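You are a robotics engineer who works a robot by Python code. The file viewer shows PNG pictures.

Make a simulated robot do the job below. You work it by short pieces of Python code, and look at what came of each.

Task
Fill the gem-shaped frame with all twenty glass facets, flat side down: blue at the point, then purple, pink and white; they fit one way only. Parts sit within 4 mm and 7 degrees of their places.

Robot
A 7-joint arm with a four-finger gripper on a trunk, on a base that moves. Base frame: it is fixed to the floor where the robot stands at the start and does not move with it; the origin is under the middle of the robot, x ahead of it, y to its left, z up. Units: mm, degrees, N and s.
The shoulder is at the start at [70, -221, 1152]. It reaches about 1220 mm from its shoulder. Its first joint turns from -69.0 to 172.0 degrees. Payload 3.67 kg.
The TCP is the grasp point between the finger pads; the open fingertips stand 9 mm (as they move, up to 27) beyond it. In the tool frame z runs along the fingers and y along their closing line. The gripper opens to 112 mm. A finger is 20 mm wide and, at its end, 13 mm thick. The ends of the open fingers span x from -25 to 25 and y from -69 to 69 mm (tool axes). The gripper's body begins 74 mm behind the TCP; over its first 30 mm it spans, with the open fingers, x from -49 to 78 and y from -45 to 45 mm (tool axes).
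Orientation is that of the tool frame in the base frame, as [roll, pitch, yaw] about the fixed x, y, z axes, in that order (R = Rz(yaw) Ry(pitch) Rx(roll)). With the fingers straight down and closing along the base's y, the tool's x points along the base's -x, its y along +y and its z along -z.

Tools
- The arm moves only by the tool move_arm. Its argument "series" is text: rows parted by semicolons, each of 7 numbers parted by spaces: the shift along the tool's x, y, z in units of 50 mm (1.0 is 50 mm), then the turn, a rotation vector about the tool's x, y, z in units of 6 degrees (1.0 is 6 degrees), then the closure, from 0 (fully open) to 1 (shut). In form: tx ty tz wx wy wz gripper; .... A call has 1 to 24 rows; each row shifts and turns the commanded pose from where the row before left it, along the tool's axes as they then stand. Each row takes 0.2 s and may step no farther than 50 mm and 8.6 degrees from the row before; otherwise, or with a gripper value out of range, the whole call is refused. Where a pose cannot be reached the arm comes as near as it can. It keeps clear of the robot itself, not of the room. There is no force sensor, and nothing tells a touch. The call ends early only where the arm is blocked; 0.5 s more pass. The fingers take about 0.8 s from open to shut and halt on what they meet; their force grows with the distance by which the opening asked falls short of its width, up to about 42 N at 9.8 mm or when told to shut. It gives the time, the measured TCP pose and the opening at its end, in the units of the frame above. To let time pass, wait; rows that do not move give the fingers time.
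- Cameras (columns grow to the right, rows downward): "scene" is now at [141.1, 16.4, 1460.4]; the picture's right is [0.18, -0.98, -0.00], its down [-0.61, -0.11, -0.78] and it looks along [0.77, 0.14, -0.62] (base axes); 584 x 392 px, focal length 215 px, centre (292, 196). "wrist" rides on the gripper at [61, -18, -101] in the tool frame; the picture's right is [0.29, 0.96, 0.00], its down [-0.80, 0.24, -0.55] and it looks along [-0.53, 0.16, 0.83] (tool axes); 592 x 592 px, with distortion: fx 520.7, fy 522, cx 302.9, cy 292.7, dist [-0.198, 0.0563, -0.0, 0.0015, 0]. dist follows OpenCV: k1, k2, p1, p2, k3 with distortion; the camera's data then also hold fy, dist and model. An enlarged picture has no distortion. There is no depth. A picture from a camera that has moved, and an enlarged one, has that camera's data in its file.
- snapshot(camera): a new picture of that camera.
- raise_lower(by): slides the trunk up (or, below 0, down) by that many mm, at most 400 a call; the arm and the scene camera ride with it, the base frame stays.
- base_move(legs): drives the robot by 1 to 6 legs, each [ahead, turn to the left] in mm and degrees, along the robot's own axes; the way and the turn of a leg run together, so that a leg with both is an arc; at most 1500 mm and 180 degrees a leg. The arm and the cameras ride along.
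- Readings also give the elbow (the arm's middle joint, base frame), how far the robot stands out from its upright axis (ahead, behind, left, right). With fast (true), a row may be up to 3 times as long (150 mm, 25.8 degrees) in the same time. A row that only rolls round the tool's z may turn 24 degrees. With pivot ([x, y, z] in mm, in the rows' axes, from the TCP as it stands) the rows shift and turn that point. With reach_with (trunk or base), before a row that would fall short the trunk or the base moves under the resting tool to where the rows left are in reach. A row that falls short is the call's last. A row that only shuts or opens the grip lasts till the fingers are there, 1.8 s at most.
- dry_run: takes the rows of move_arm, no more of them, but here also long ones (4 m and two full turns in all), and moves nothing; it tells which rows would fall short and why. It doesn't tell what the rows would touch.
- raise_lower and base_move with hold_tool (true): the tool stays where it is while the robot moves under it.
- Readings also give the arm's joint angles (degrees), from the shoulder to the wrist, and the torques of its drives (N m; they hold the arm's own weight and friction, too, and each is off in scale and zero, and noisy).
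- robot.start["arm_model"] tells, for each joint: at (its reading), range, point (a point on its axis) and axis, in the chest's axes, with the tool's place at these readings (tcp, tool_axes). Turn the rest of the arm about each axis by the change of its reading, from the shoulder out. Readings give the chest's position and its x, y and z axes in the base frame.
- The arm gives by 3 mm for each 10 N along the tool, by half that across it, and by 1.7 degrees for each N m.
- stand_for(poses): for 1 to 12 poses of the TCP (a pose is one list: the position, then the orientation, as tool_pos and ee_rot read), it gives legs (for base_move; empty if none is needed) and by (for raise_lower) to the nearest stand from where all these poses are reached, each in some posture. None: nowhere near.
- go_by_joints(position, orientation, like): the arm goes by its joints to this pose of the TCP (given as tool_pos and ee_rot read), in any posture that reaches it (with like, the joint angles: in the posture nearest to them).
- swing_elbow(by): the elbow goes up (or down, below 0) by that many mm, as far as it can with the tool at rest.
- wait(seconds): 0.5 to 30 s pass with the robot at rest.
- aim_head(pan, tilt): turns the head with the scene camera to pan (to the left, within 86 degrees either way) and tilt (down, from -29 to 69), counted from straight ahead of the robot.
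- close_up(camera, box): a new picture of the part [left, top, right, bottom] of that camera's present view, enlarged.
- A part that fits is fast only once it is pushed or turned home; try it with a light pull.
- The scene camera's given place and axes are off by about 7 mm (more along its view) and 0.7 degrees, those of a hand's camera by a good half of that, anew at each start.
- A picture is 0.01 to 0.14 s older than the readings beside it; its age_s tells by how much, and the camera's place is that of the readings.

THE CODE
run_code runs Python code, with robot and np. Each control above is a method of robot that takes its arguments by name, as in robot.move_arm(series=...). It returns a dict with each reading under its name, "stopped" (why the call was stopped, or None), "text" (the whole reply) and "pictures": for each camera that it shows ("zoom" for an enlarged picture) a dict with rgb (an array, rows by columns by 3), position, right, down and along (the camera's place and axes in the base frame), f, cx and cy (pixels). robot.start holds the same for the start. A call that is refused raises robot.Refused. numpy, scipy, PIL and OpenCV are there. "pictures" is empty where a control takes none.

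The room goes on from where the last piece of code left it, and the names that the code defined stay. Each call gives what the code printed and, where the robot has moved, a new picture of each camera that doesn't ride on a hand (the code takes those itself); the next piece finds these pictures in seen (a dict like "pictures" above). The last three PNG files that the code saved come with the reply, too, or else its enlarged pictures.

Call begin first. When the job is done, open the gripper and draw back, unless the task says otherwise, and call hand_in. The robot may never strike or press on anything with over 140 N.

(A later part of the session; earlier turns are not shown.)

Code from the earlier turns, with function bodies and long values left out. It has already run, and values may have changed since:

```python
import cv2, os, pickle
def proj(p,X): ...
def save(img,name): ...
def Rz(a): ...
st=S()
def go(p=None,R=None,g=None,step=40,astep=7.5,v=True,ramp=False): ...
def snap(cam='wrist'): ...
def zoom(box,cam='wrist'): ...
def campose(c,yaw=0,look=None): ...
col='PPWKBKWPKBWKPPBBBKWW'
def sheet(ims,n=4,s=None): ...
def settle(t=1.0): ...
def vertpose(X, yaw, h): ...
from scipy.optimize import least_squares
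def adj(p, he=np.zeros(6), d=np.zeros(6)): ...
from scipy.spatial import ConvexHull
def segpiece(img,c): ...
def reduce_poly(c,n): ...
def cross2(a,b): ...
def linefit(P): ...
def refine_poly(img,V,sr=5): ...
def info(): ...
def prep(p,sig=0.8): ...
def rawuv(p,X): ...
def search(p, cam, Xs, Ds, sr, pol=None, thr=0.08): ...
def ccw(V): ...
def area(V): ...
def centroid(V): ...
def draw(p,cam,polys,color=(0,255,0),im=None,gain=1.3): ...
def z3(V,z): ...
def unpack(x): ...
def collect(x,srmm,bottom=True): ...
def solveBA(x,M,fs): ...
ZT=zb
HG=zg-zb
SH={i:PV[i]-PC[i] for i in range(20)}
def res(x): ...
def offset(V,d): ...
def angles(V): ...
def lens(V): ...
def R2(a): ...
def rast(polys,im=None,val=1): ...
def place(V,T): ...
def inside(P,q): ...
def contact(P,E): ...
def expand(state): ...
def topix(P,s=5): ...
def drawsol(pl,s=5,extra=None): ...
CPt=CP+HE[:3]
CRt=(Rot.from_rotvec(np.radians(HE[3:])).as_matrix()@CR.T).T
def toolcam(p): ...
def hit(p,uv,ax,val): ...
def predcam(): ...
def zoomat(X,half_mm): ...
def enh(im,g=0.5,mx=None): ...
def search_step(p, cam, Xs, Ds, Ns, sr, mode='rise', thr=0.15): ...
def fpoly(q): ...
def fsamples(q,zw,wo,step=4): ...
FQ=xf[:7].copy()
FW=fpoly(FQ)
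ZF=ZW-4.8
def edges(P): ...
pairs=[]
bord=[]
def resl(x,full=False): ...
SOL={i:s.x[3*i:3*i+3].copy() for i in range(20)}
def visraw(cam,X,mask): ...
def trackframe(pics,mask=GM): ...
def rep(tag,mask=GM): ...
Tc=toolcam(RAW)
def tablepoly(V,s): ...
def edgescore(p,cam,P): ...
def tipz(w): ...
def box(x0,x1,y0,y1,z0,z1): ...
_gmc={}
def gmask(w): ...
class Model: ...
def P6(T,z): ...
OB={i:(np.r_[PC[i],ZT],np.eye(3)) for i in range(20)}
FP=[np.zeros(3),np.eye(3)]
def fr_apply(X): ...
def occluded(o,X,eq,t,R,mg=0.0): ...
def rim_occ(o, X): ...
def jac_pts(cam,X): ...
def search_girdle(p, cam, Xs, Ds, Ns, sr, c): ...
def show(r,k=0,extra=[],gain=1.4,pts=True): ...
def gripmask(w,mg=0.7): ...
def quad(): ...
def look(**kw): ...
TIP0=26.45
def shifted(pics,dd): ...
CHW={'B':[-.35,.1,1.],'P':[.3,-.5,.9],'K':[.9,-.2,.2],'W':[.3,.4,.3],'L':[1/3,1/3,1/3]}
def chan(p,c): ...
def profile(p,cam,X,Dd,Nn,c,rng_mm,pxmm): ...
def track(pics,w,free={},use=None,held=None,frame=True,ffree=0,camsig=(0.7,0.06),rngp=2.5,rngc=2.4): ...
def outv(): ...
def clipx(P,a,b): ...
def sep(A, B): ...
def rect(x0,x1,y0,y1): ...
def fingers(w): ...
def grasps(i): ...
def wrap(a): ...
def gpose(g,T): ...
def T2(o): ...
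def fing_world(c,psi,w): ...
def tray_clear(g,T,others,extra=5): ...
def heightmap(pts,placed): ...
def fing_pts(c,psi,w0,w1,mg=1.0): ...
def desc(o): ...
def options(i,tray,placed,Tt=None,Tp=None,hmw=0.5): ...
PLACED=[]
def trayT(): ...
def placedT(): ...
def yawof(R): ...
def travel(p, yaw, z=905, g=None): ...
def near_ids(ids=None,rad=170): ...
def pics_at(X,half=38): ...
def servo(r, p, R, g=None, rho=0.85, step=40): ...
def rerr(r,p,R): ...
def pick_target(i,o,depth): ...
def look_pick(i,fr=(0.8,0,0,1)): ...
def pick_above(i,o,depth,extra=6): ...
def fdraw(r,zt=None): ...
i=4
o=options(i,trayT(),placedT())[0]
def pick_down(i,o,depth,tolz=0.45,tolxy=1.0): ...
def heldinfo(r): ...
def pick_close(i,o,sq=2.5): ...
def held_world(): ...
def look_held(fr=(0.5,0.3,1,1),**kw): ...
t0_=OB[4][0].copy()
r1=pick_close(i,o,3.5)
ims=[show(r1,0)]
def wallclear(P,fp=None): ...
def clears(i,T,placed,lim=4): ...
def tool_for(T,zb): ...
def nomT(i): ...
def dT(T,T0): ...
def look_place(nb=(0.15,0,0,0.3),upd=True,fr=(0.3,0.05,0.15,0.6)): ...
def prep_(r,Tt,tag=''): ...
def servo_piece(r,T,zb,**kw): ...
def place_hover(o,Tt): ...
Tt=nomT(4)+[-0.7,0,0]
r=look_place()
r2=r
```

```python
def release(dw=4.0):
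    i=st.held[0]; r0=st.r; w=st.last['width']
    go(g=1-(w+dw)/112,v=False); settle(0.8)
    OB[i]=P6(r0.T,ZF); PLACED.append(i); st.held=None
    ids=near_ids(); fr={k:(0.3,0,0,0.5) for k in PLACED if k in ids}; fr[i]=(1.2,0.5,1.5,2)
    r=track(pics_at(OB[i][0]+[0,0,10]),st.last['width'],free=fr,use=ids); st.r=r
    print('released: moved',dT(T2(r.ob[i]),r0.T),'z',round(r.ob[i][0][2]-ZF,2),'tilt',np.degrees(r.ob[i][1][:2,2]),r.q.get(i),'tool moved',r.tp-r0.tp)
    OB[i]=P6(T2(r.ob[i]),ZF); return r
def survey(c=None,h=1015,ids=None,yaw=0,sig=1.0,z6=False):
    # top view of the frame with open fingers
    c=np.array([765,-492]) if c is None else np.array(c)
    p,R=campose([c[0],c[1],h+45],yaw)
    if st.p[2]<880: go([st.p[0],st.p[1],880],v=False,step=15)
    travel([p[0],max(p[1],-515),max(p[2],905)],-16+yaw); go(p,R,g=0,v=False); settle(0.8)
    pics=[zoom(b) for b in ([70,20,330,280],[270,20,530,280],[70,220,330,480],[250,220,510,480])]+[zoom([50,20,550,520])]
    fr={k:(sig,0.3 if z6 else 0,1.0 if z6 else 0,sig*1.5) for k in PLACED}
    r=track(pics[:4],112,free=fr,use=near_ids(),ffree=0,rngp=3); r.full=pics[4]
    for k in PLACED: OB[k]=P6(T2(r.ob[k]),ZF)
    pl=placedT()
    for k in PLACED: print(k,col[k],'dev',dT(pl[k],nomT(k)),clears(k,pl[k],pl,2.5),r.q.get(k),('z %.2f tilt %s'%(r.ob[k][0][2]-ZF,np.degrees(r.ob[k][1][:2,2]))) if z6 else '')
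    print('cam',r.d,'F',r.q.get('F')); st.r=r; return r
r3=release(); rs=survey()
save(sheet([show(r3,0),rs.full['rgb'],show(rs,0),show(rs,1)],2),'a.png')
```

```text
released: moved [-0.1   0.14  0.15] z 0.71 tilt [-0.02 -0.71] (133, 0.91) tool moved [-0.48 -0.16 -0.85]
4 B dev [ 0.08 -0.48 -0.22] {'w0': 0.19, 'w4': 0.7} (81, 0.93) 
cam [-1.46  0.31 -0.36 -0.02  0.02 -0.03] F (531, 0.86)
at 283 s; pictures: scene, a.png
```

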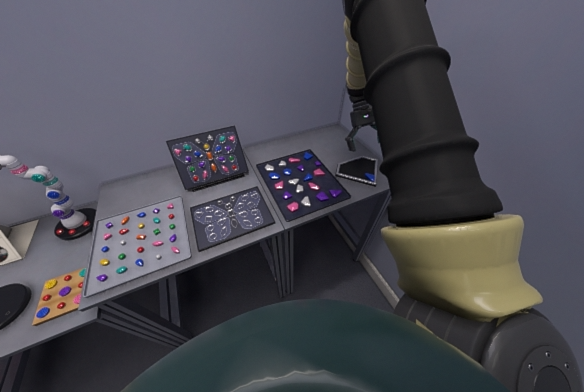

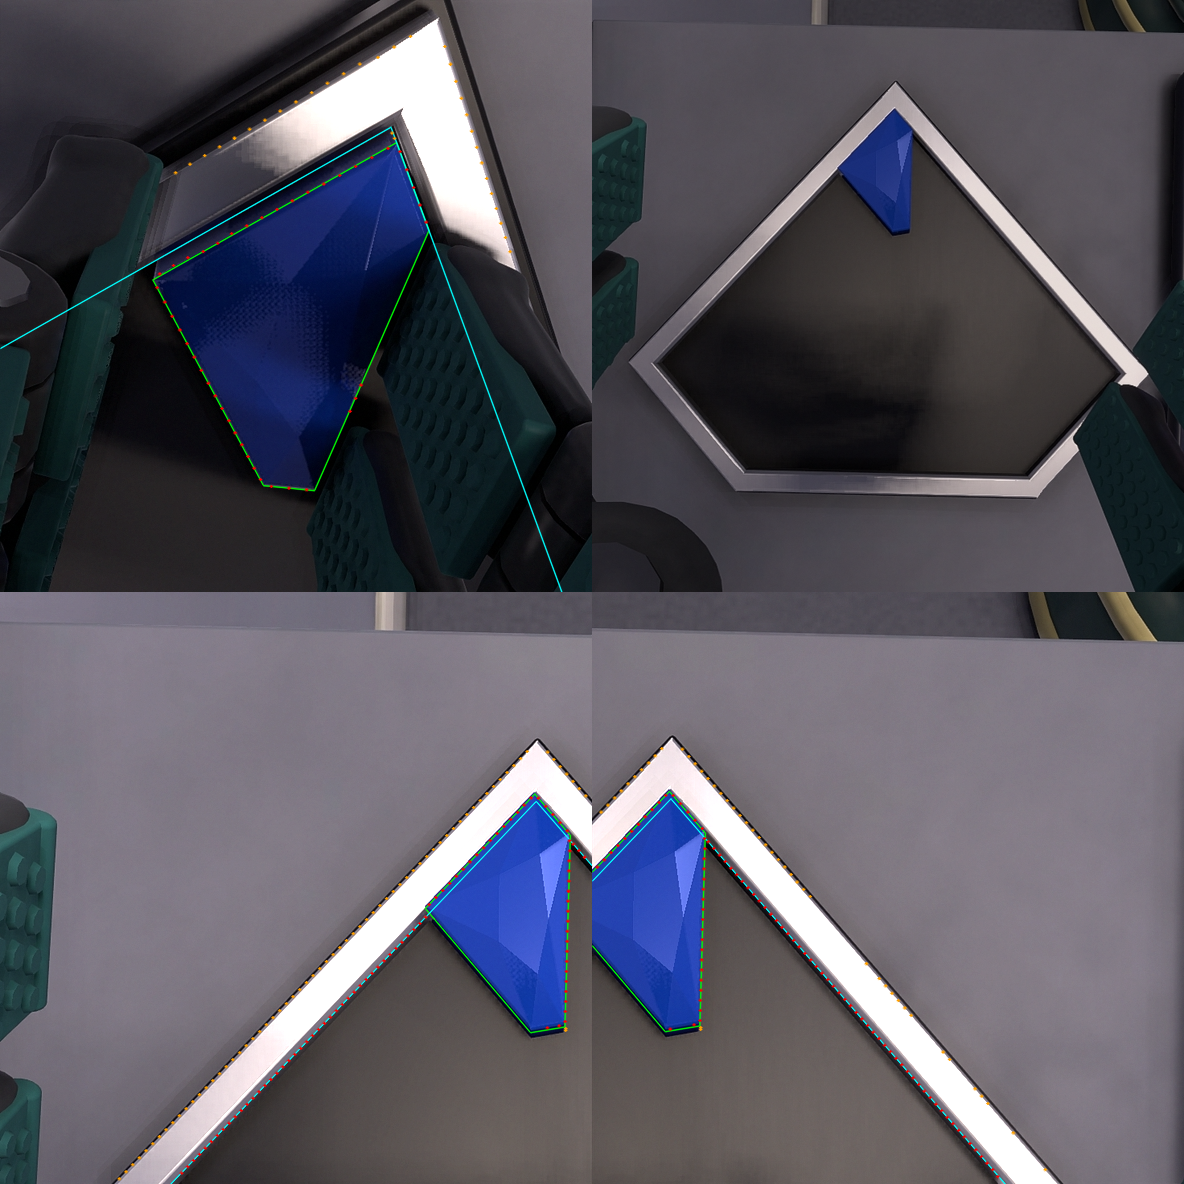

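```python
z1=zoomat(OB[4][0]+[0,0,11],30)
p,R=campose([690,-495,1020]); go(p,R,v=False); settle(0.8)
pics=[zoomat(OB[4][0]+[0,0,11],32)]+[zoom(b) for b in ([70,150,330,410],[270,150,530,410],[70,280,330,540],[250,280,510,540])]
r=track(pics,112,free={4:(1,0,0,1)},use=[4]); print(dT(T2(r.ob[4]),nomT(4)),r.q,r.d,clears(4,T2(r.ob[4]),{}))
r6=track(pics,112,free={4:(1,2,0,1)},use=[4]); print(dT(T2(r6.ob[4]),nomT(4)),r6.ob[4][0][2]-ZF,r6.q)
rs.pics.append(z1)
big=lambda im: cv2.resize(im,None,fx=1.5,fy=1.5,interpolation=cv2.INTER_CUBIC)
save(sheet([big(show(rs,4)),big(show(r,0))],2),'a.png'); save(big(enh(pics[0]['rgb'])),'b.png')
```

```text
[-0.16 -0.55  0.06] {'F': (345, 0.7), 4: (218, 0.96)} [-0.18  0.08 -0.64  0.01  0.    0.03] {'w0': -0.11, 'w4': 0.69}
[-0.15 -0.55  0.06] 0.16228651618223466 {'F': (345, 0.7), 4: (218, 0.96)}
at 285 s; pictures: scene, a.png, b.png
```

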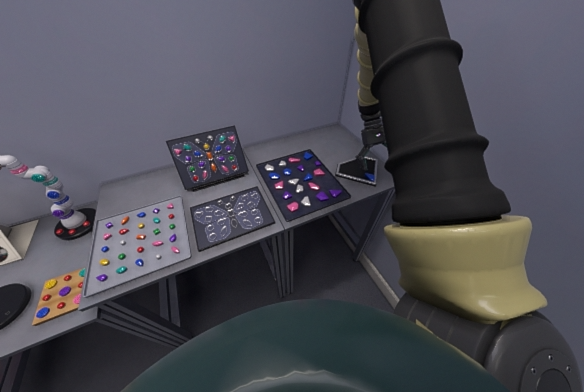

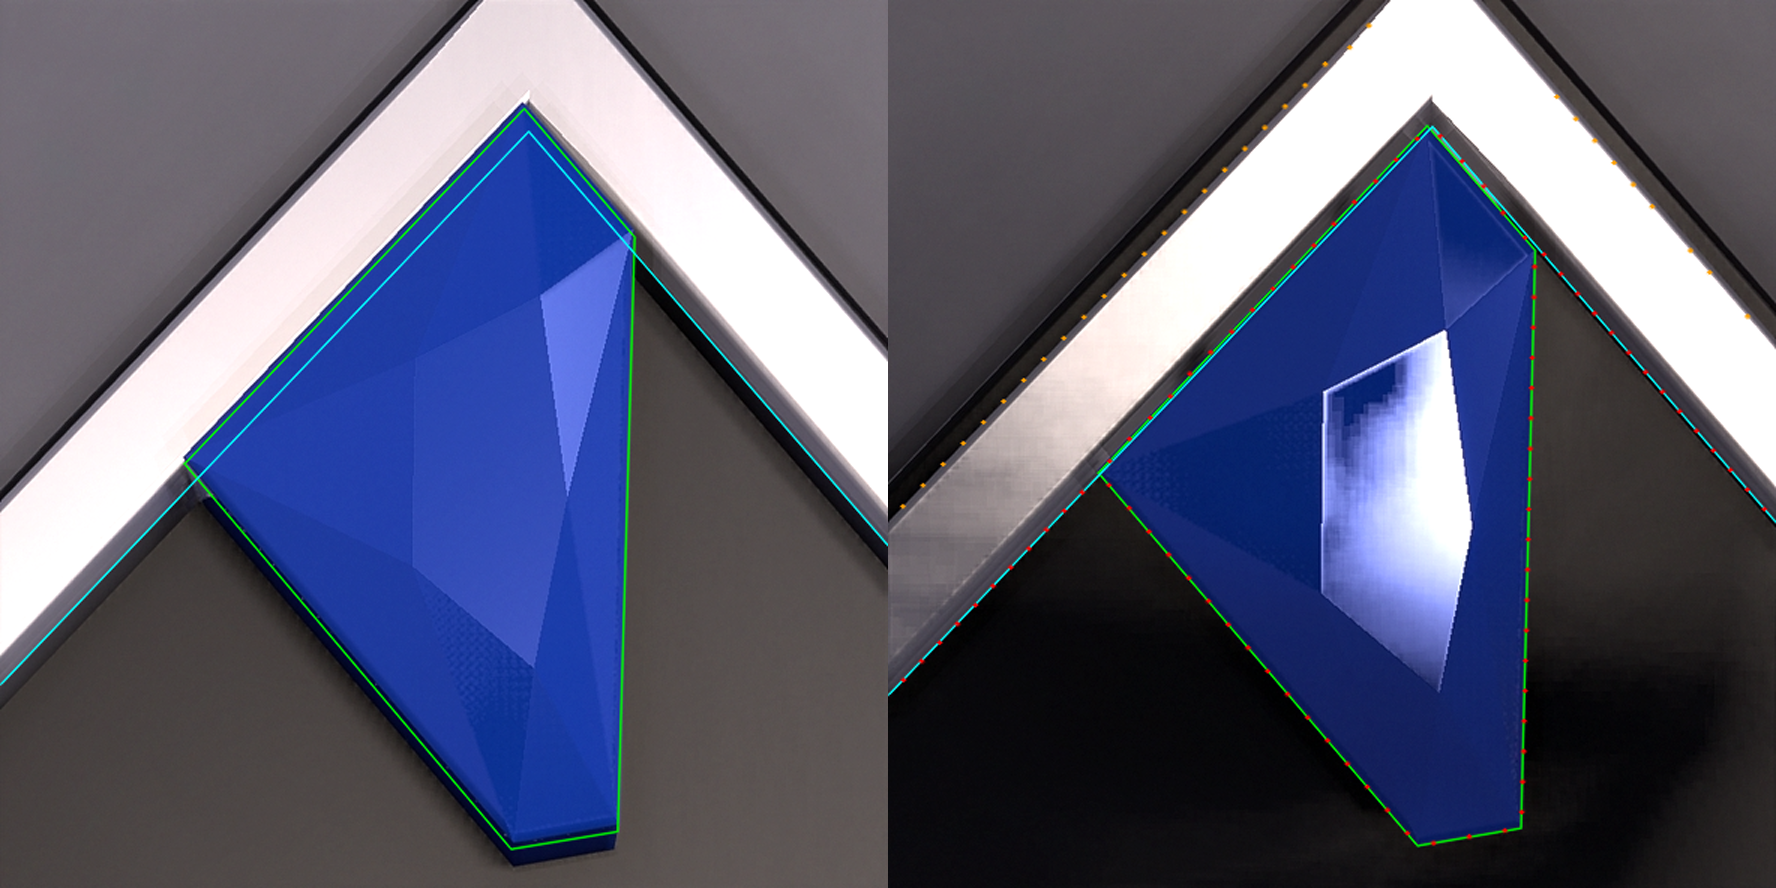

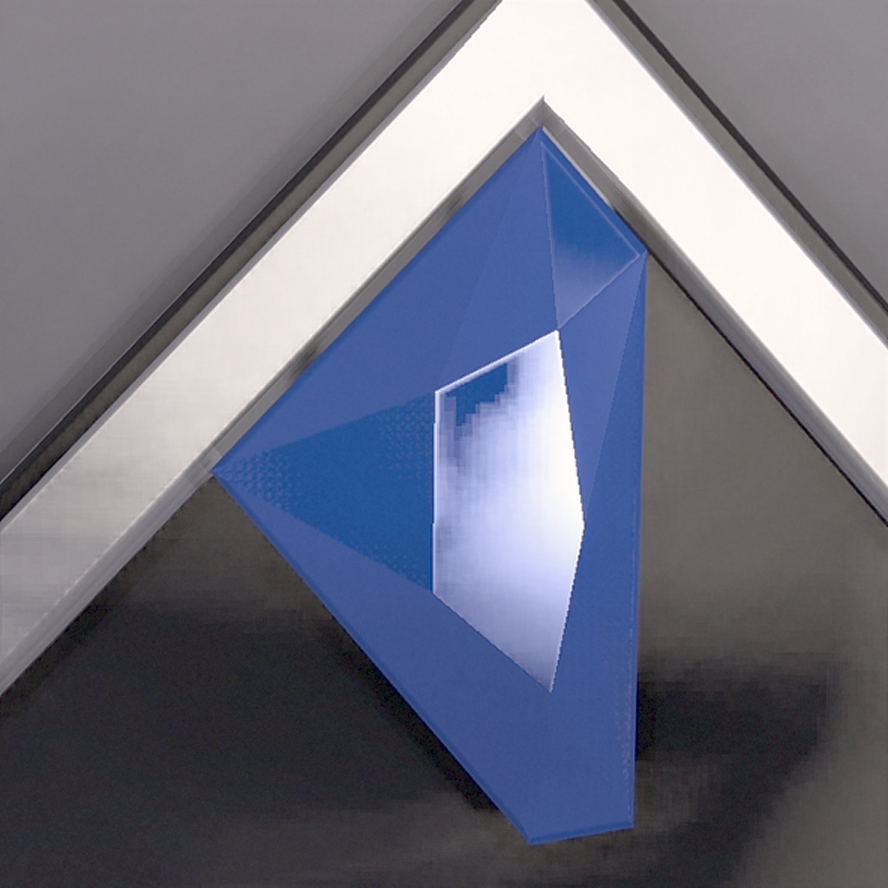

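```python
CHW.update({'B':[-.85,0,1.],'P':[.3,-1.05,.9],'K':[1,-.87,0]})
def fresh(pics,dc=0):
    out=[]
    for p in pics:
        q={k:v for k,v in p.items() if not k.startswith('ch')}; q['cx']=p['cx']+dc; q['cy']=p['cy']+dc; out.append(q)
    return out
rtop=r
for dc in (0,-0.5):
  for nm,pp,w_ in (('before',r2.pics,32),('after',r3.pics,36),('survey',rs.pics[:4],112),('survey+z',rs.pics,112),('top',rtop.pics,112)):
    q=track(fresh(pp,dc),w_,free={4:(1,0,0,1)},use=[4]); q6=track(fresh(pp,dc),w_,free={4:(1,2,0,1)},use=[4])
    print(dc,nm,dT(T2(q.ob[4]),nomT(4)),clears(4,T2(q.ob[4]),{}),q.q,q.d[:3],'| z',round(q6.ob[4][0][2]-ZF,2),dT(T2(q6.ob[4]),nomT(4)))
q=track(fresh(r3.pics),36,free={4:(1,0,0,1)},use=[4])
save(sheet([show(q,k) for k in range(4)],2),'a.png')
```

```text
0 before [ 0.05 -0.71 -0.26] {'w0': -0.01, 'w4': 0.85} {'F': (181, 0.88), 4: (117, 0.86)} [ 0.19 -0.29 -0.69] | z 1.04 [-0.42 -0.75 -0.3 ]
0 after [ 0.01 -0.54 -0.05] {'w0': 0.06, 'w4': 0.76} {'F': (172, 0.87), 4: (170, 0.86)} [ 0.9   1.   -0.96] | z 0.88 [-0.35 -0.62 -0.16]
0 survey [-0.31 -0.53 -0.15] {'w0': -0.12, 'w4': 0.51} {'F': (531, 0.86), 4: (81, 0.94)} [-1.48  0.3  -0.36] | z 0.89 [ 0.04 -0.55 -0.18]
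0 survey+z [-0.33 -0.53 -0.13] {'w0': -0.14, 'w4': 0.5} {'F': (592, 0.88), 4: (124, 0.95)} [-1.52  0.28 -0.37] | z 0.72 [-0.05 -0.54 -0.15]
0 top [-0.21 -0.63 -0.12] {'w0': -0.13, 'w4': 0.66} {'F': (345, 0.71), 4: (218, 0.94)} [-0.18  0.09 -0.8 ] | z 0.34 [-0.19 -0.62 -0.11]
-0.5 before [ 0.03 -0.7  -0.26] {'w0': -0.02, 'w4': 0.83} {'F': (181, 0.88), 4: (117, 0.86)} [ 0.16 -0.36 -0.76] | z 1.01 [-0.42 -0.75 -0.29]
-0.5 after [ 0.01 -0.54 -0.04] {'w0': 0.05, 'w4': 0.76} {'F': (172, 0.87), 4: (157, 0.87)} [ 0.89  0.93 -1.  ] | z 0.83 [-0.35 -0.61 -0.16]
-0.5 survey [-0.32 -0.53 -0.15] {'w0': -0.12, 'w4': 0.51} {'F': (529, 0.86), 4: (81, 0.94)} [-1.58  0.19 -0.36] | z 0.9 [ 0.04 -0.55 -0.18]
-0.5 survey+z [-0.34 -0.53 -0.13] {'w0': -0.15, 'w4': 0.5} {'F': (590, 0.88), 4: (124, 0.95)} [-1.64  0.21 -0.37] | z 0.63 [-0.1  -0.55 -0.15]
-0.5 top [-0.21 -0.63 -0.11] {'w0': -0.14, 'w4': 0.66} {'F': (345, 0.71), 4: (218, 0.94)} [-0.26  0.01 -0.79] | z 0.37 [-0.19 -0.63 -0.1 ]
at 285 s; pictures: a.png
```

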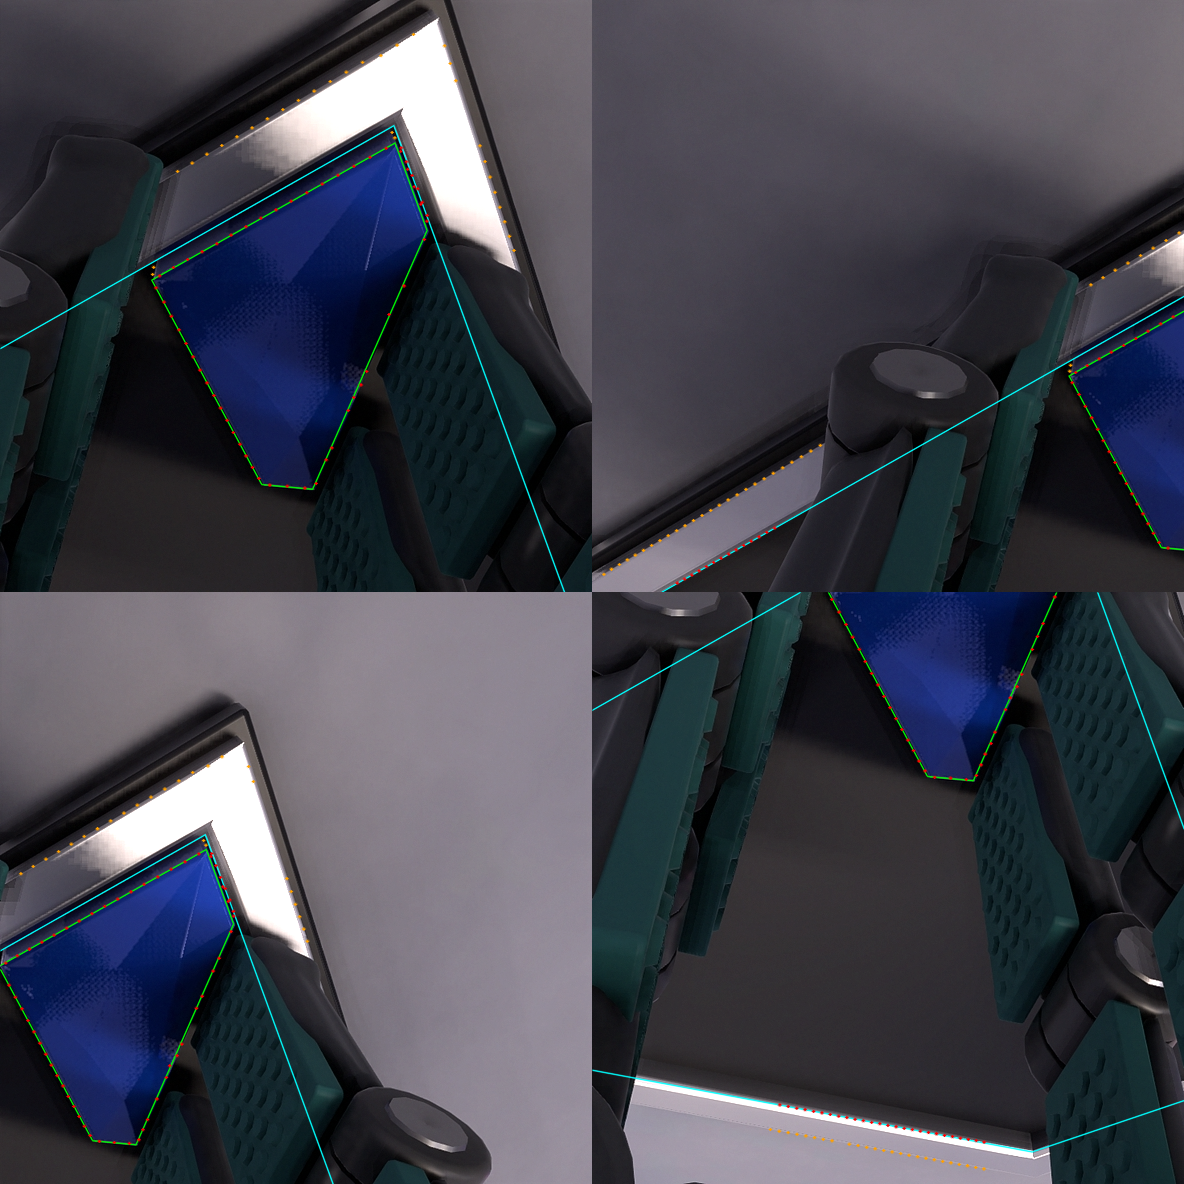

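```python
ZF+=0.4; TIP0-=0.4; FCn=np.r_[FQ[4:6],ZF]
OB[4]=P6(T2(rtop.ob[4]),ZF); q=track(fresh(rtop.pics),112,free={4:(1,0,0,1)},use=[4]); OB[4]=P6(T2(q.ob[4]),ZF)
def pick(i,o,depth=3.6,sq=3.5,mind=3.0):
    pick_above(i,o,depth)
    for att in range(4):
        pick_down(i,o,depth); r1=pick_close(i,o,sq); d=tipz(r1.w)-(st.held[1][2]-HG)
        if mind<=d<=depth+0.8: break
        print('regrip'); OB[i]=P6(T2(r1.ob[i]),OB[i][0][2]); st.held=None; go(g=1-(o['w']+6)/112,v=False); settle(0.8); look_pick(i)
    else: raise RuntimeError('no grip')
    st.held0=st.held; st.r1=r1
    go(st.p+[0,0,4],v=False,step=2); settle(0.6); r=look_held(fr=(0.5,0.5,1.5,1),frame=False); print('lift4',heldinfo(r),st.last['width'])
    if r.q[i][1]<0.75 or st.last['width']<r1.w-0.5: raise RuntimeError('slipped')
    go(st.p+[0,0,14],v=False,step=7); settle(0.6); r=look_held(fr=(0.5,0.5,1.5,1),frame=False); print('lift18',heldinfo(r),st.last['width'])
    if r.q[i][1]<0.75 or st.last['width']<r1.w-0.5: raise RuntimeError('slipped')
    return r
i=9; os_=options(i,trayT(),placedT())
for o in os_[:3]: print(desc(o))
o=os_[0]
r=pick(i,o); save(sheet([show(st.r1,0),show(r,0)],2),'a.png')
```

```text
j1 w33.1 t[ 2.   -5.11] q2.12 mg5.6 pad5.9 va69 span41 cl7.7 hm14.4 psi0 pick-95 v-469
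j1 w33.1 t[ 3.   -5.11] q2.12 mg5.6 pad6.9 va69 span41 cl7.8 hm14.4 psi0 pick-95 v-469
j1 w33.1 t[ 4.   -5.11] q2.12 mg5.6 pad7.9 va69 span41 cl7.8 hm14.4 psi0 pick-95 v-469
above [-0.88 -0.15 10.42] [ 0.08  0.07 -0.05] (124, 1.0) 39.1
down 2 [ 0.3  -0.27  0.35] [ 0.02 -0.32 -0.02]
closed w 32.8 of 33.1 held t[-1.56 -5.   33.14] depth 3.53 tilt [0.17 0.39] q(110, 0.95) moved [ 0.81 -0.08 -0.  ]
lift4 held t[-1.56 -4.92 33.22] depth 3.44 tilt [-0.03  0.13] q(110, 0.95) 32.8
lift18 held t[-1.61 -5.03 33.19] depth 3.48 tilt [0.19 0.35] q(110, 0.94) 32.8
at 299 s; pictures: scene, a.png
```

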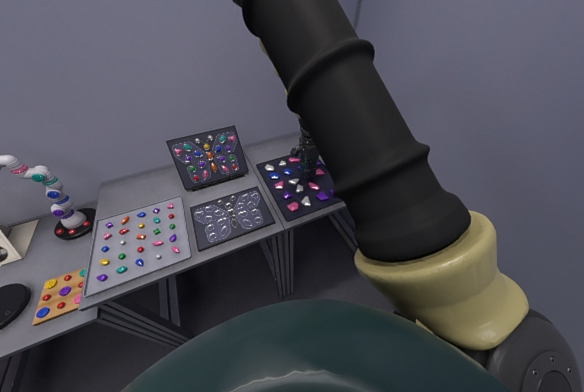

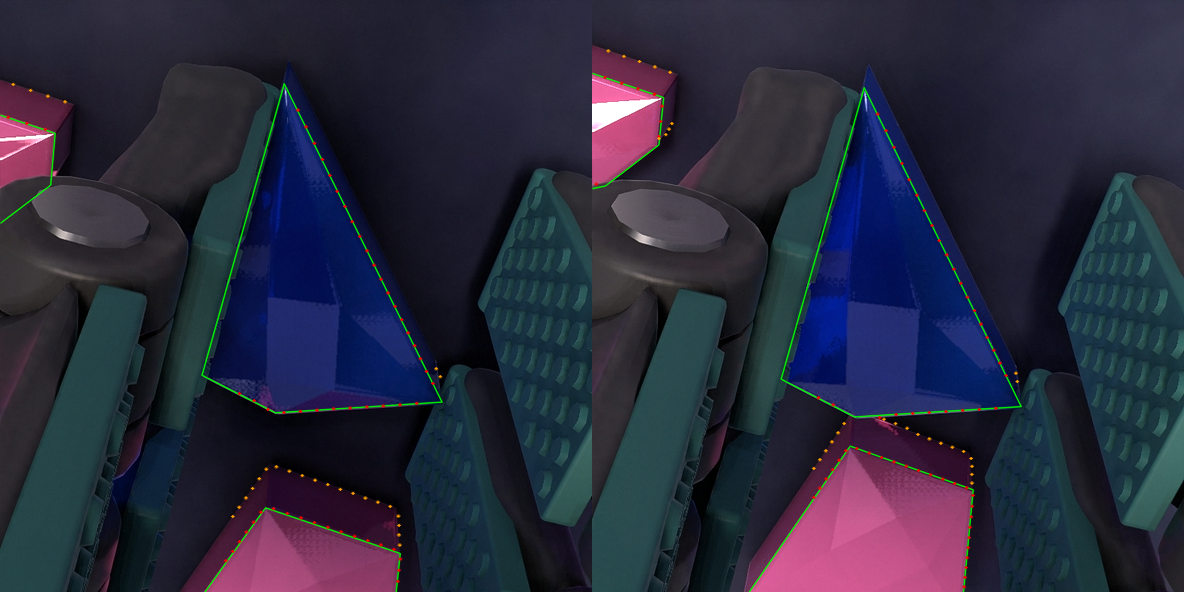

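```python
print(hit(Tc,[(45,528),(45,450),(152,528)],0,27))
def gripmask(w,mg=0.5):
    m=np.zeros((592,592),np.uint8); zt=24.5-65+np.sqrt(65**2-(w/2-10.5)**2)
    for sy in (-1,1):
        for x0,x1 in ((5,25.3),(-25,-4.6)):
            parts=[box(x0-mg,x1+mg,w/2-mg*0.6,w/2+12+mg,zt-34,zt+mg),box(x0-1,x1+1.5,w/2+2,w/2+19.5,zt-48,zt-34),
                   np.vstack([box(x0-1,x1+1,w/2+1,w/2+18,zt-48,zt-44),box(x0-1,x1+1,19+w*0.03,33,-68,-66)])]
            for B in parts:
                B=B*[1,sy,1]; H=ConvexHull(B); P=np.vstack([B[s[a]]+t*(B[s[b]]-B[s[a]]) for s in H.simplices for a,b in ((0,1),(1,2),(2,0)) for t in np.linspace(0,1,12)])
                c=(P-CPt)@CRt.T; P=P[(c[:,2]>5)&(np.hypot(c[:,0],c[:,1])<1.05*c[:,2])]
                if len(P)>3: cv2.fillConvexPoly(m,cv2.convexHull(np.round(proj(Tc,P)).astype(np.int32)),1)
    cv2.fillPoly(m,[np.array([(0,440),(110,445),(165,525),(592,575),(592,592),(0,592)])],1)
    return m
_gmc.clear()
def gaps(i,T,pl):
    P=place(SH[i],T); out=[]; W=fr_apply(z3(FW,ZF))[:,:2]
    for a_,j,k,l in pairs:
        if a_==i and k in pl:
            a,b=edges(P)[j]; c,d=edges(place(SH[k],pl[k]))[l]; e=(d-c)/np.linalg.norm(d-c); out+=[(k,-cross2(e,a-c)),(k,-cross2(e,b-c))]
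    for a_,j,l in bord:
        if a_==i:
            a,b=edges(P)[j]; c,d=edges(W)[l]; e=(d-c)/np.linalg.norm(d-c); out+=[('w',cross2(e,a-c)),('w',cross2(e,b-c))]
    return out
def fit_target(i,pl,gp=0.45,gw=0.3,wn=0.15):
    T0=nomT(i)
    def rs(x):
        T=T0+[x[0],x[1],np.radians(x[2])]; e=np.array([g-(gw if k=='w' else gp) for k,g in gaps(i,T,pl)])
        return np.r_[e*np.where(e<0,2.5,1),wn*x[:2],wn*x[2]*0.6]
    x=least_squares(rs,np.zeros(3)).x; return T0+[x[0],x[1],np.radians(x[2])]
def okclear(cl,mp,mw): return all(v>=(mw if isinstance(k,str) else mp) for k,v in cl.items())
def upd(r):
    for k in PLACED:
        if k in r.sd and r.q.get(k,(0,0))[0]>25 and r.q[k][1]>0.7: OB[k]=P6(T2(r.ob[k]),ZF)
def place_entry(i,Te,mp=0.3,mw=-0.1,n=14):
    r=st.r
    for k in range(n):
        servo_piece(r,Te,12.4); r=look_place()
        if okclear(r.cl,mp,mw) and r.zb<13.4 and np.linalg.norm(dT(r.T,Te)[:2])<0.9: break
    else: prep_(r,Te,'entry fail'); raise RuntimeError('entry')
    prep_(r,Te,'entry%d'%k); return r
def place_down(i,Tt,tol=0.35,n=12,clr=0.9):
    r=st.r
    for k in range(n):
        zb=max(0.6,r.zb-(r.tip-r.hm)+clr)
        T=r.T if k==0 else Tt
        servo_piece(r,T,zb); r=look_place(); upd(r); prep_(r,Tt,'down%d'%k)
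        if r.q.get(i,(0,0))[1]<0.7 or np.linalg.norm((r.held[1]-st.held0[1])[:2])>0.6: raise RuntimeError('piece moved in grip')
        d=dT(r.T,Tt)
        if np.linalg.norm(d[:2])<tol+0.02*k and abs(d[2])<0.6 and okclear(r.cl,-0.15,-0.1) and (0.3<r.tip-r.hm<1.7 or r.zb<1.5): return r
    return r
Tt=fit_target(i,placedT()); Te=fit_target(i,placedT(),0.9,0.7); print(dT(Tt,nomT(i)),clears(i,Tt,placedT()),dT(Te,nomT(i)))
r=place_hover(o,Te); r=place_entry(i,Te); r=place_down(i,Tt)
save(sheet([show(r,k) for k in range(4)],2),'a.png')
```

```text
[[ 27.   -27.86 -79.97]
 [ 27.   -30.11 -73.69]
 [ 27.   -20.62 -78.1 ]]
[-1.08 -0.82 -0.04] {4: 0.46, 'w4': 0.31} [-0.02 -0.4  -0.04]
hover dT [ 0.62 -0.53 -0.16] zb 33.01 tip-hm 25.96 {4: 0.39, 'w4': 1.43} q (116, 0.99) (365, 0.76) slip [-0.16  0.07 -0.  ] w 32.8 tq 36.6
low dT [ 0.22  0.17 -0.12] zb 18.53 tip-hm 11.47 {4: 1.08, 'w4': 0.66} q (116, 0.99) (333, 0.78) slip [-0.16  0.1   0.  ] w 32.8 tq 35.9
entry0 dT [-0.48 -0.18  0.19] zb 13.22 tip-hm 6.19 {4: 0.62, 'w4': 0.47} q (116, 1.0) (326, 0.8) slip [-0.16  0.12  0.  ] w 32.8 tq 36.5
down0 dT [ 0.54 -0.34  0.18] zb 7.45 tip-hm 0.39 {4: 0.18, 'w4': 0.87} q (116, 0.99) (317, 0.81) slip [-0.16  0.14  0.  ] w 32.8 tq 36.1
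down1 dT [ 0.38 -0.17  0.18] zb 7.92 tip-hm 0.87 {4: 0.39, 'w4': 0.64} q (116, 1.0) (319, 0.8) slip [-0.15  0.14  0.  ] w 32.8 tq 36.7
down2 dT [-0.56 -0.37 -0.13] zb 7.51 tip-hm 0.48 {4: 0.03, 'w4': 0.15} q (116, 1.0) (317, 0.81) slip [-0.16  0.15  0.  ] w 32.8 tq 35.7
down3 dT [ 0.05  0.01 -0.16] zb 7.80 tip-hm 0.77 {4: 0.46, 'w4': 0.25} q (116, 1.0) (316, 0.8) slip [-0.16  0.16  0.  ] w 32.8 tq 36.8
at 312 s; pictures: scene, a.png
```

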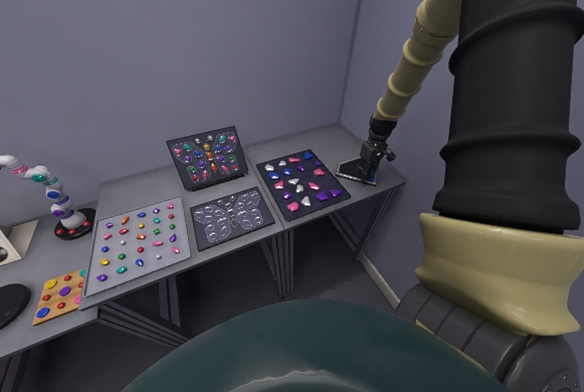

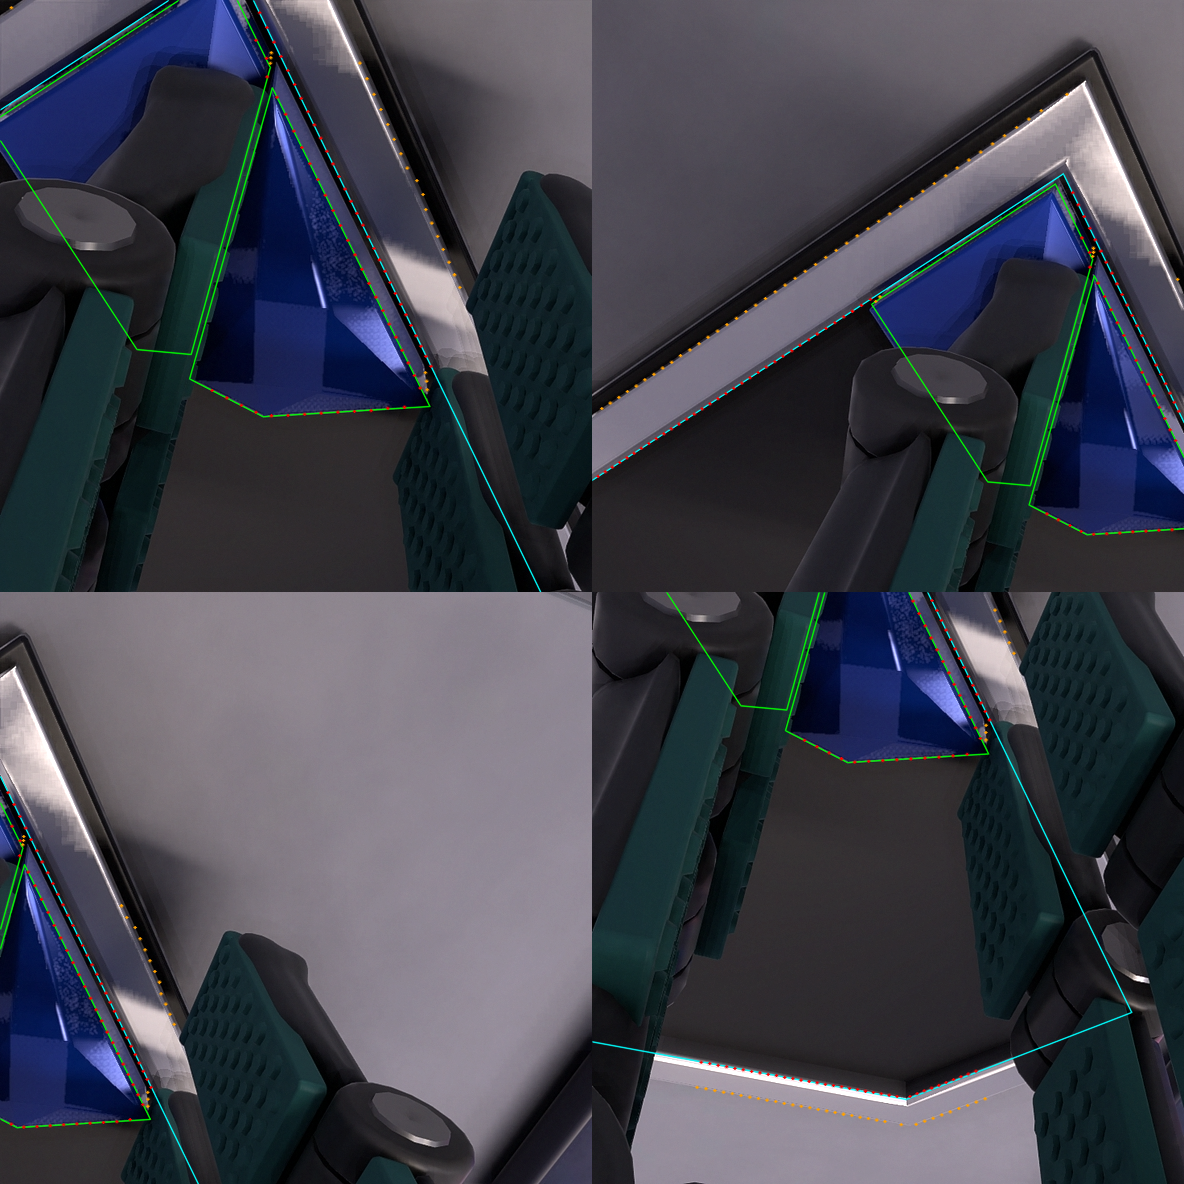

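```python
def survey(c=None,h=1050,yaw=0,sig=0.8,z6=False,v=True):
    c=np.array([755,-492]) if c is None else np.array(c)
    p,R=campose([c[0],c[1],h],yaw)
    if st.p[2]<870: go([st.p[0],st.p[1],st.p[2]+6],v=False,step=3); go([st.p[0],st.p[1],880],v=False,step=15)
    travel([p[0],max(p[1],-515),max(p[2],905)],-16+yaw); go(p,R,g=0,v=False); settle(0.8)
    pics=[zoom(b) for b in ([180,20,420,260],[50,170,290,410],[290,170,530,410],[180,170,420,410],[90,270,330,510],[270,270,510,510])]
    fr={k:(sig,0.5 if z6 else 0,1.5 if z6 else 0,sig*1.5) for k in PLACED}
    r=track(pics,112,free=fr,use=near_ids(),ffree=0,rngp=3); r.full=zoom([50,20,550,520])
    if not z6:
        for k in PLACED: OB[k]=P6(T2(r.ob[k]),ZF)
    pl={k:T2(r.ob[k]) for k in PLACED}
    if v:
        for k in PLACED: print(k,col[k],'dev',dT(pl[k],nomT(k)),clears(k,pl[k],pl,2.5),r.q.get(k),('z %.2f tilt %s'%(r.ob[k][0][2]-ZF,np.degrees(r.ob[k][1][:2,2]))) if z6 else '')
        print('cam',r.d,'F',r.q.get('F'))
    st.r=r; return r
r3=release(); rs=survey()
save(sheet([show(r3,0),rs.full['rgb'],show(rs,0),rs.pics[0]['rgb']],2),'a.png')
```

```text
released: moved [ 2.17 -0.12 -0.7 ] z 0.18 tilt [-0.3   0.29] (126, 0.82) tool moved [-0.1   0.24  0.05]
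4 B dev [ 1.62 -2.06 -0.89] {9: 0.76, 'w0': -0.05} (72, 0.93) 
9 B dev [ 2.02 -2.13 -0.93] {4: 0.76} (62, 1.0) 
cam [-0.64  0.4   0.5   0.   -0.01  0.06] F (641, 0.82)
at 320 s; pictures: scene, a.png
```

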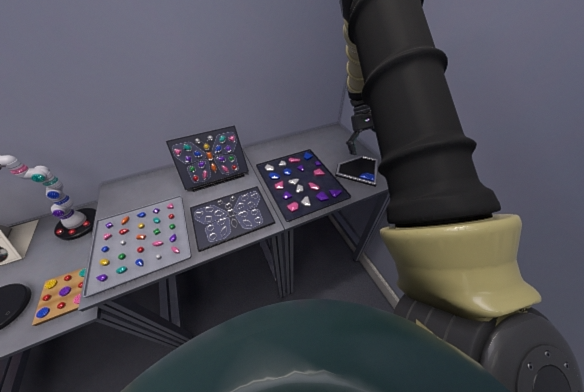

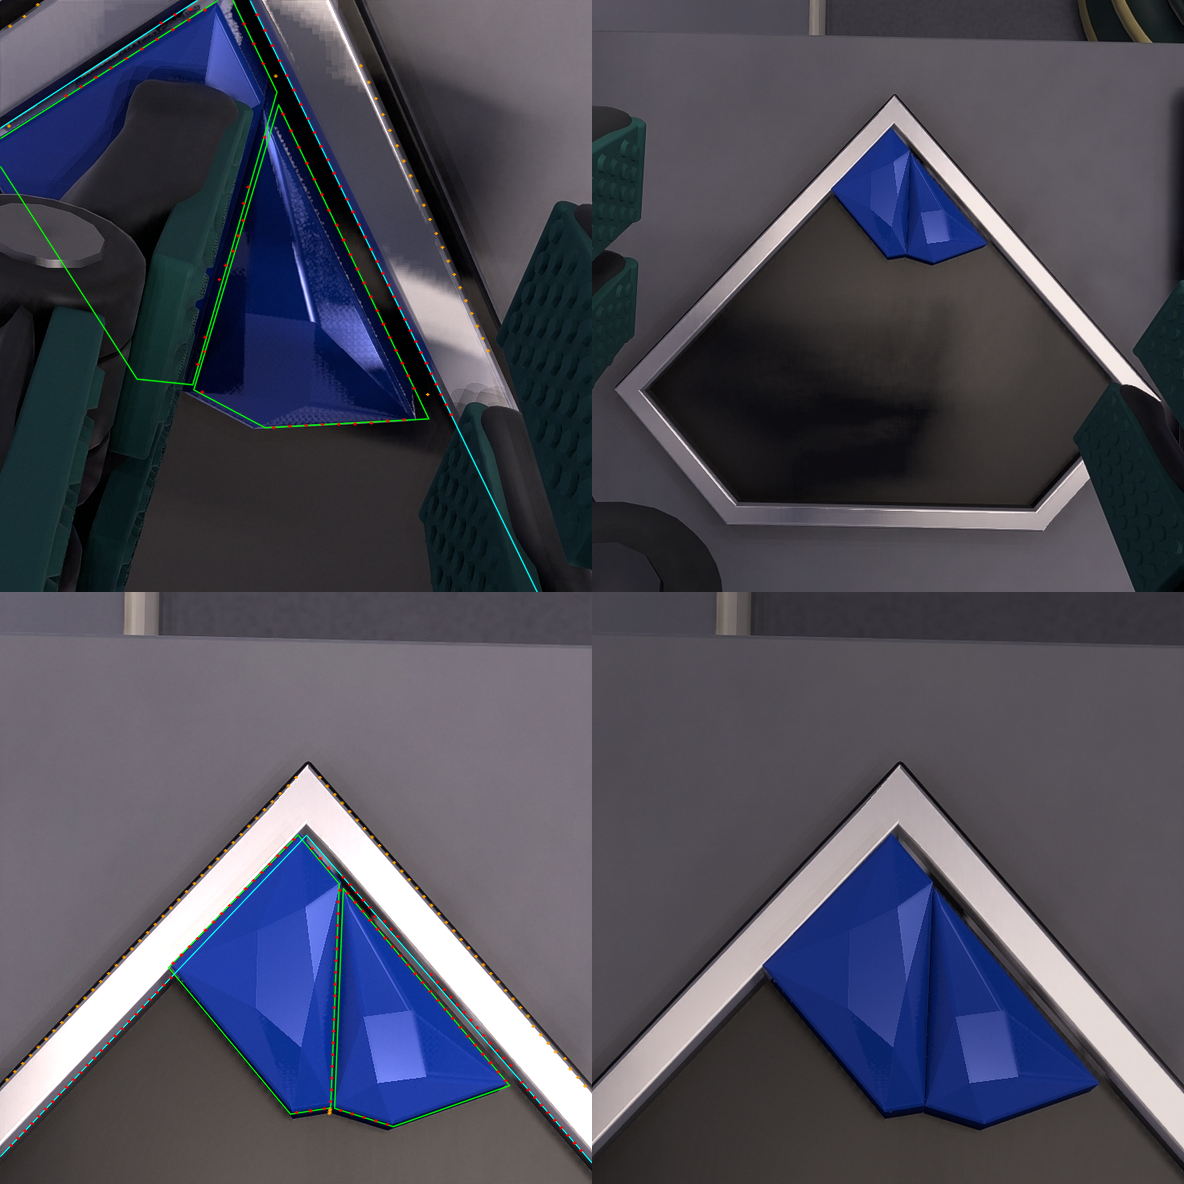

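```python
i=16
for hmw in (0.5,2):
    os_=options(i,trayT(),placedT(),hmw=hmw); seen_=set()
    for o in os_:
        if (o['j'],o['flip']) not in seen_: seen_.add((o['j'],o['flip'])); print(hmw,desc(o))
Te=fit_target(i,placedT(),1.1,0.8); print(dT(Te,nomT(i)),clears(i,Te,placedT()))
```

```text
0.5 j0 w39.3 t[-20.     4.64] q2.52 mg7.8 pad7.8 va84 span20 cl29.4 hm13.2 psi-100 pick-37 v-539
0.5 j3 w36.0 t[-4.   -2.23] q2.23 mg13.7 pad6.2 va94 span41 cl11.3 hm12.2 psi-43 pick20 v-521
0.5 j2 w41.1 t[-3.   -3.49] q2.30 mg7.8 pad5.7 va95 span36 cl25.7 hm14.4 psi-138 pick-75 v-525
0.5 j2 w41.1 t[3.   3.49] q2.30 mg7.8 pad5.7 va95 span36 cl25.7 hm14.4 psi41 pick104 v-525
0.5 j1 w36.0 t[-3.   -2.02] q1.17 mg6.8 pad3.2 va84 span13 cl11.4 hm12.3 psi-43 pick19 v-521
2 j0 w39.3 t[-20.     4.64] q2.52 mg7.8 pad7.8 va84 span20 cl29.4 hm13.2 psi-100 pick-37 v-539
2 j3 w36.0 t[-4.   -2.23] q2.23 mg13.7 pad6.2 va94 span41 cl11.3 hm12.2 psi-43 pick20 v-521
2 j2 w41.1 t[-3.   -3.49] q2.30 mg7.8 pad5.7 va95 span36 cl25.7 hm14.4 psi-138 pick-75 v-525
2 j2 w41.1 t[3.   3.49] q2.30 mg7.8 pad5.7 va95 span36 cl25.7 hm14.4 psi41 pick104 v-525
2 j1 w36.0 t[-3.   -2.02] q1.17 mg6.8 pad3.2 va84 span13 cl11.4 hm12.3 psi-43 pick19 v-521
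[ 2.77 -1.94 -0.36] {4: 1.05, 'w0': 0.75}
at 320 s; pictures: none, as the robot has not moved
```

```python
from scipy.optimize import nnls
def contacts(pl):
    C=[]; P={k:place(SH[k],T) for k,T in pl.items()}; W=fr_apply(z3(FW,ZF))[:,:2]
    for i_,j,k,l in pairs:
        if i_<k and i_ in pl and k in pl:
            a,b=edges(P[i_])[j]; c,d=edges(P[k])[l]; L=np.linalg.norm(b-a); e=(b-a)/L; n=np.array([e[1],-e[0]])
            t0,t1=(d-a)@e,(c-a)@e; g0,g1=(d-a)@n,(c-a)@n
            if min(t1,L)-max(t0,0)<0.2: continue
            for t in (max(t0,0),min(t1,L)): C.append((i_,k,a+e*t,n,g0+(g1-g0)*(t-t0)/(t1-t0)))
    for i_,j,l in bord:
        if i_ in pl:
            c,d=edges(W)[l]; e=(d-c)/np.linalg.norm(d-c); n=np.array([e[1],-e[0]])
            for q in edges(P[i_])[j]: C.append((i_,'w',q,n,(c-q)@n))
    return C
def resolve(pl,fixed=(),extra=None,soft=1e-3):
    pl={k:T.copy() for k,T in pl.items()}; mv=[k for k in pl if k not in fixed]; ix={k:3*n for n,k in enumerate(mv)}; rho=12.
    C=contacts(pl)+(extra(pl) if extra else []); A=[];b=[]
    for i_,k,q,n,g in C:
        row=np.zeros(3*len(mv))
        for kk,sg in ((i_,-1),(k,1)):
            if kk in ix: row[ix[kk]:ix[kk]+3]=sg*np.r_[n,cross2(q-pl[kk][:2],n)/rho]
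        if row.any(): A.append(row); b.append(-g)
    if not A or max(b)<=0: return pl,0
    A=np.array(A); b=np.array(b); H=A@A.T+soft*np.eye(len(b)); L=np.linalg.cholesky(H); lam=nnls(L.T,np.linalg.solve(L,b),maxiter=5000)[0]; x=A.T@lam
    for k in mv: pl[k]+=x[ix[k]:ix[k]+3]/[1,1,rho]
    return pl,float((lam*soft).max())
def sim_held(i,Ta,Tb,pl):
    pl=dict(pl); n=max(1,int(np.linalg.norm((Tb-Ta)[:2])/0.3)); pen=0
    Tb=np.r_[Tb[:2],Ta[2]+np.radians(wrap(np.degrees(Tb[2]-Ta[2])))]
    for s_ in np.linspace(0,1,n+1)[1:]:
        pl[i]=Ta+(Tb-Ta)*s_; pl,pen=resolve(pl,(i,))
    pl.pop(i); return pl,pen
def notchdir(i,pl):
    T=nomT(i); P=place(SH[i],T); v=np.zeros(2)
    for a_,j,k,l in pairs:
        if a_==i and k in pl: a,b=edges(P)[j]; v+=np.array([(b-a)[1],-(b-a)[0]])
    for a_,j,l in bord:
        if a_==i: a,b=edges(P)[j]; v+=np.array([(b-a)[1],-(b-a)[0]])
    return v/max(np.linalg.norm(v),1e-6)
def devs(ids=None,pl=None):
    pl=pl or placedT(); return {k:tuple(np.round(dT(pl[k],nomT(k)),1).tolist()) for k in (ids or pl)}
o=[o for o in options(i,trayT(),placedT()) if o['j']==3][0]; print(desc(o))
r=pick(i,o); r=place_hover(o,Te); r=place_entry(i,Te,0.4,0.2)
print(notchdir(i,placedT()))
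for s_ in (0,0.5,1,1.5):
    pl,pen=sim_held(i,r.T,nomT(i)+np.r_[s_*np.array([-.72,.69]),0]+np.r_[.3*np.array([-.69,-.72]),0],placedT()); print(s_,devs(pl=pl),pen)
save(sheet([show(r,k) for k in range(4)],2),'a.png')
```

```text
j3 w36.0 t[-4.   -2.23] q2.23 mg13.7 pad6.2 va94 span41 cl11.3 hm12.2 psi-43 pick20 v-521
above [-0.24 -0.21 11.48] [-0.03 -0.19 -0.18] (128, 0.93) 41.9
down 5 [ 0.05 -0.22  0.3 ] [-0.56  0.04  0.19]
closed w 36.0 of 36.0 held t[ 3.52 -1.94 32.87] depth 3.63 tilt [ 0.68 -0.38] q(105, 0.91) moved [-0.38 -0.02 -0.  ]
lift4 held t[ 3.23 -1.9  33.22] depth 3.27 tilt [ 1.33 -0.92] q(108, 0.9) 36.0
lift18 held t[ 3.37 -1.94 33.02] depth 3.48 tilt [ 1.09 -0.71] q(105, 0.91) 36.0
hover dT [-1.2  -0.45 -0.02] zb 30.27 tip-hm 25.34 {4: 0.9, 'w0': -0.41} q (105, 0.66) (176, 0.93) slip [-0.1 -0.   0. ] w 36.0 tq 39.1
low dT [ 0.8   0.2  -0.09] zb 17.94 tip-hm 13.71 {4: 1.72, 'w0': 1.42} q (105, 0.59) (155, 0.94) slip [-0.11 -0.07  0.  ] w 36.0 tq 38.9
entry1 dT [ 0.49 -0.03  0.46] zb 12.58 tip-hm 8.15 {4: 1.48, 'w0': 1.23} q (105, 0.6) (151, 0.93) slip [-0.13 -0.12  0.  ] w 36.0 tq 39.5
[-1.   -0.05]
0 {4: (0.2, -0.7, 0.0), 9: (2.0, -1.4, 0.0)} 0.00029862090960433764
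0.5 {4: (-0.2, -0.4, 0.0), 9: (2.0, -1.1, 0.0)} 0.0002939870140004483
1 {4: (-0.6, -0.0, 0.0), 9: (2.0, -0.8, 0.0)} 0.000290925576327506
1.5 {4: (0.5, 1.3, 0.4), 9: (2.1, 0.7, 0.5)} 0.2973450342434492
at 345 s; pictures: scene, a.png
```

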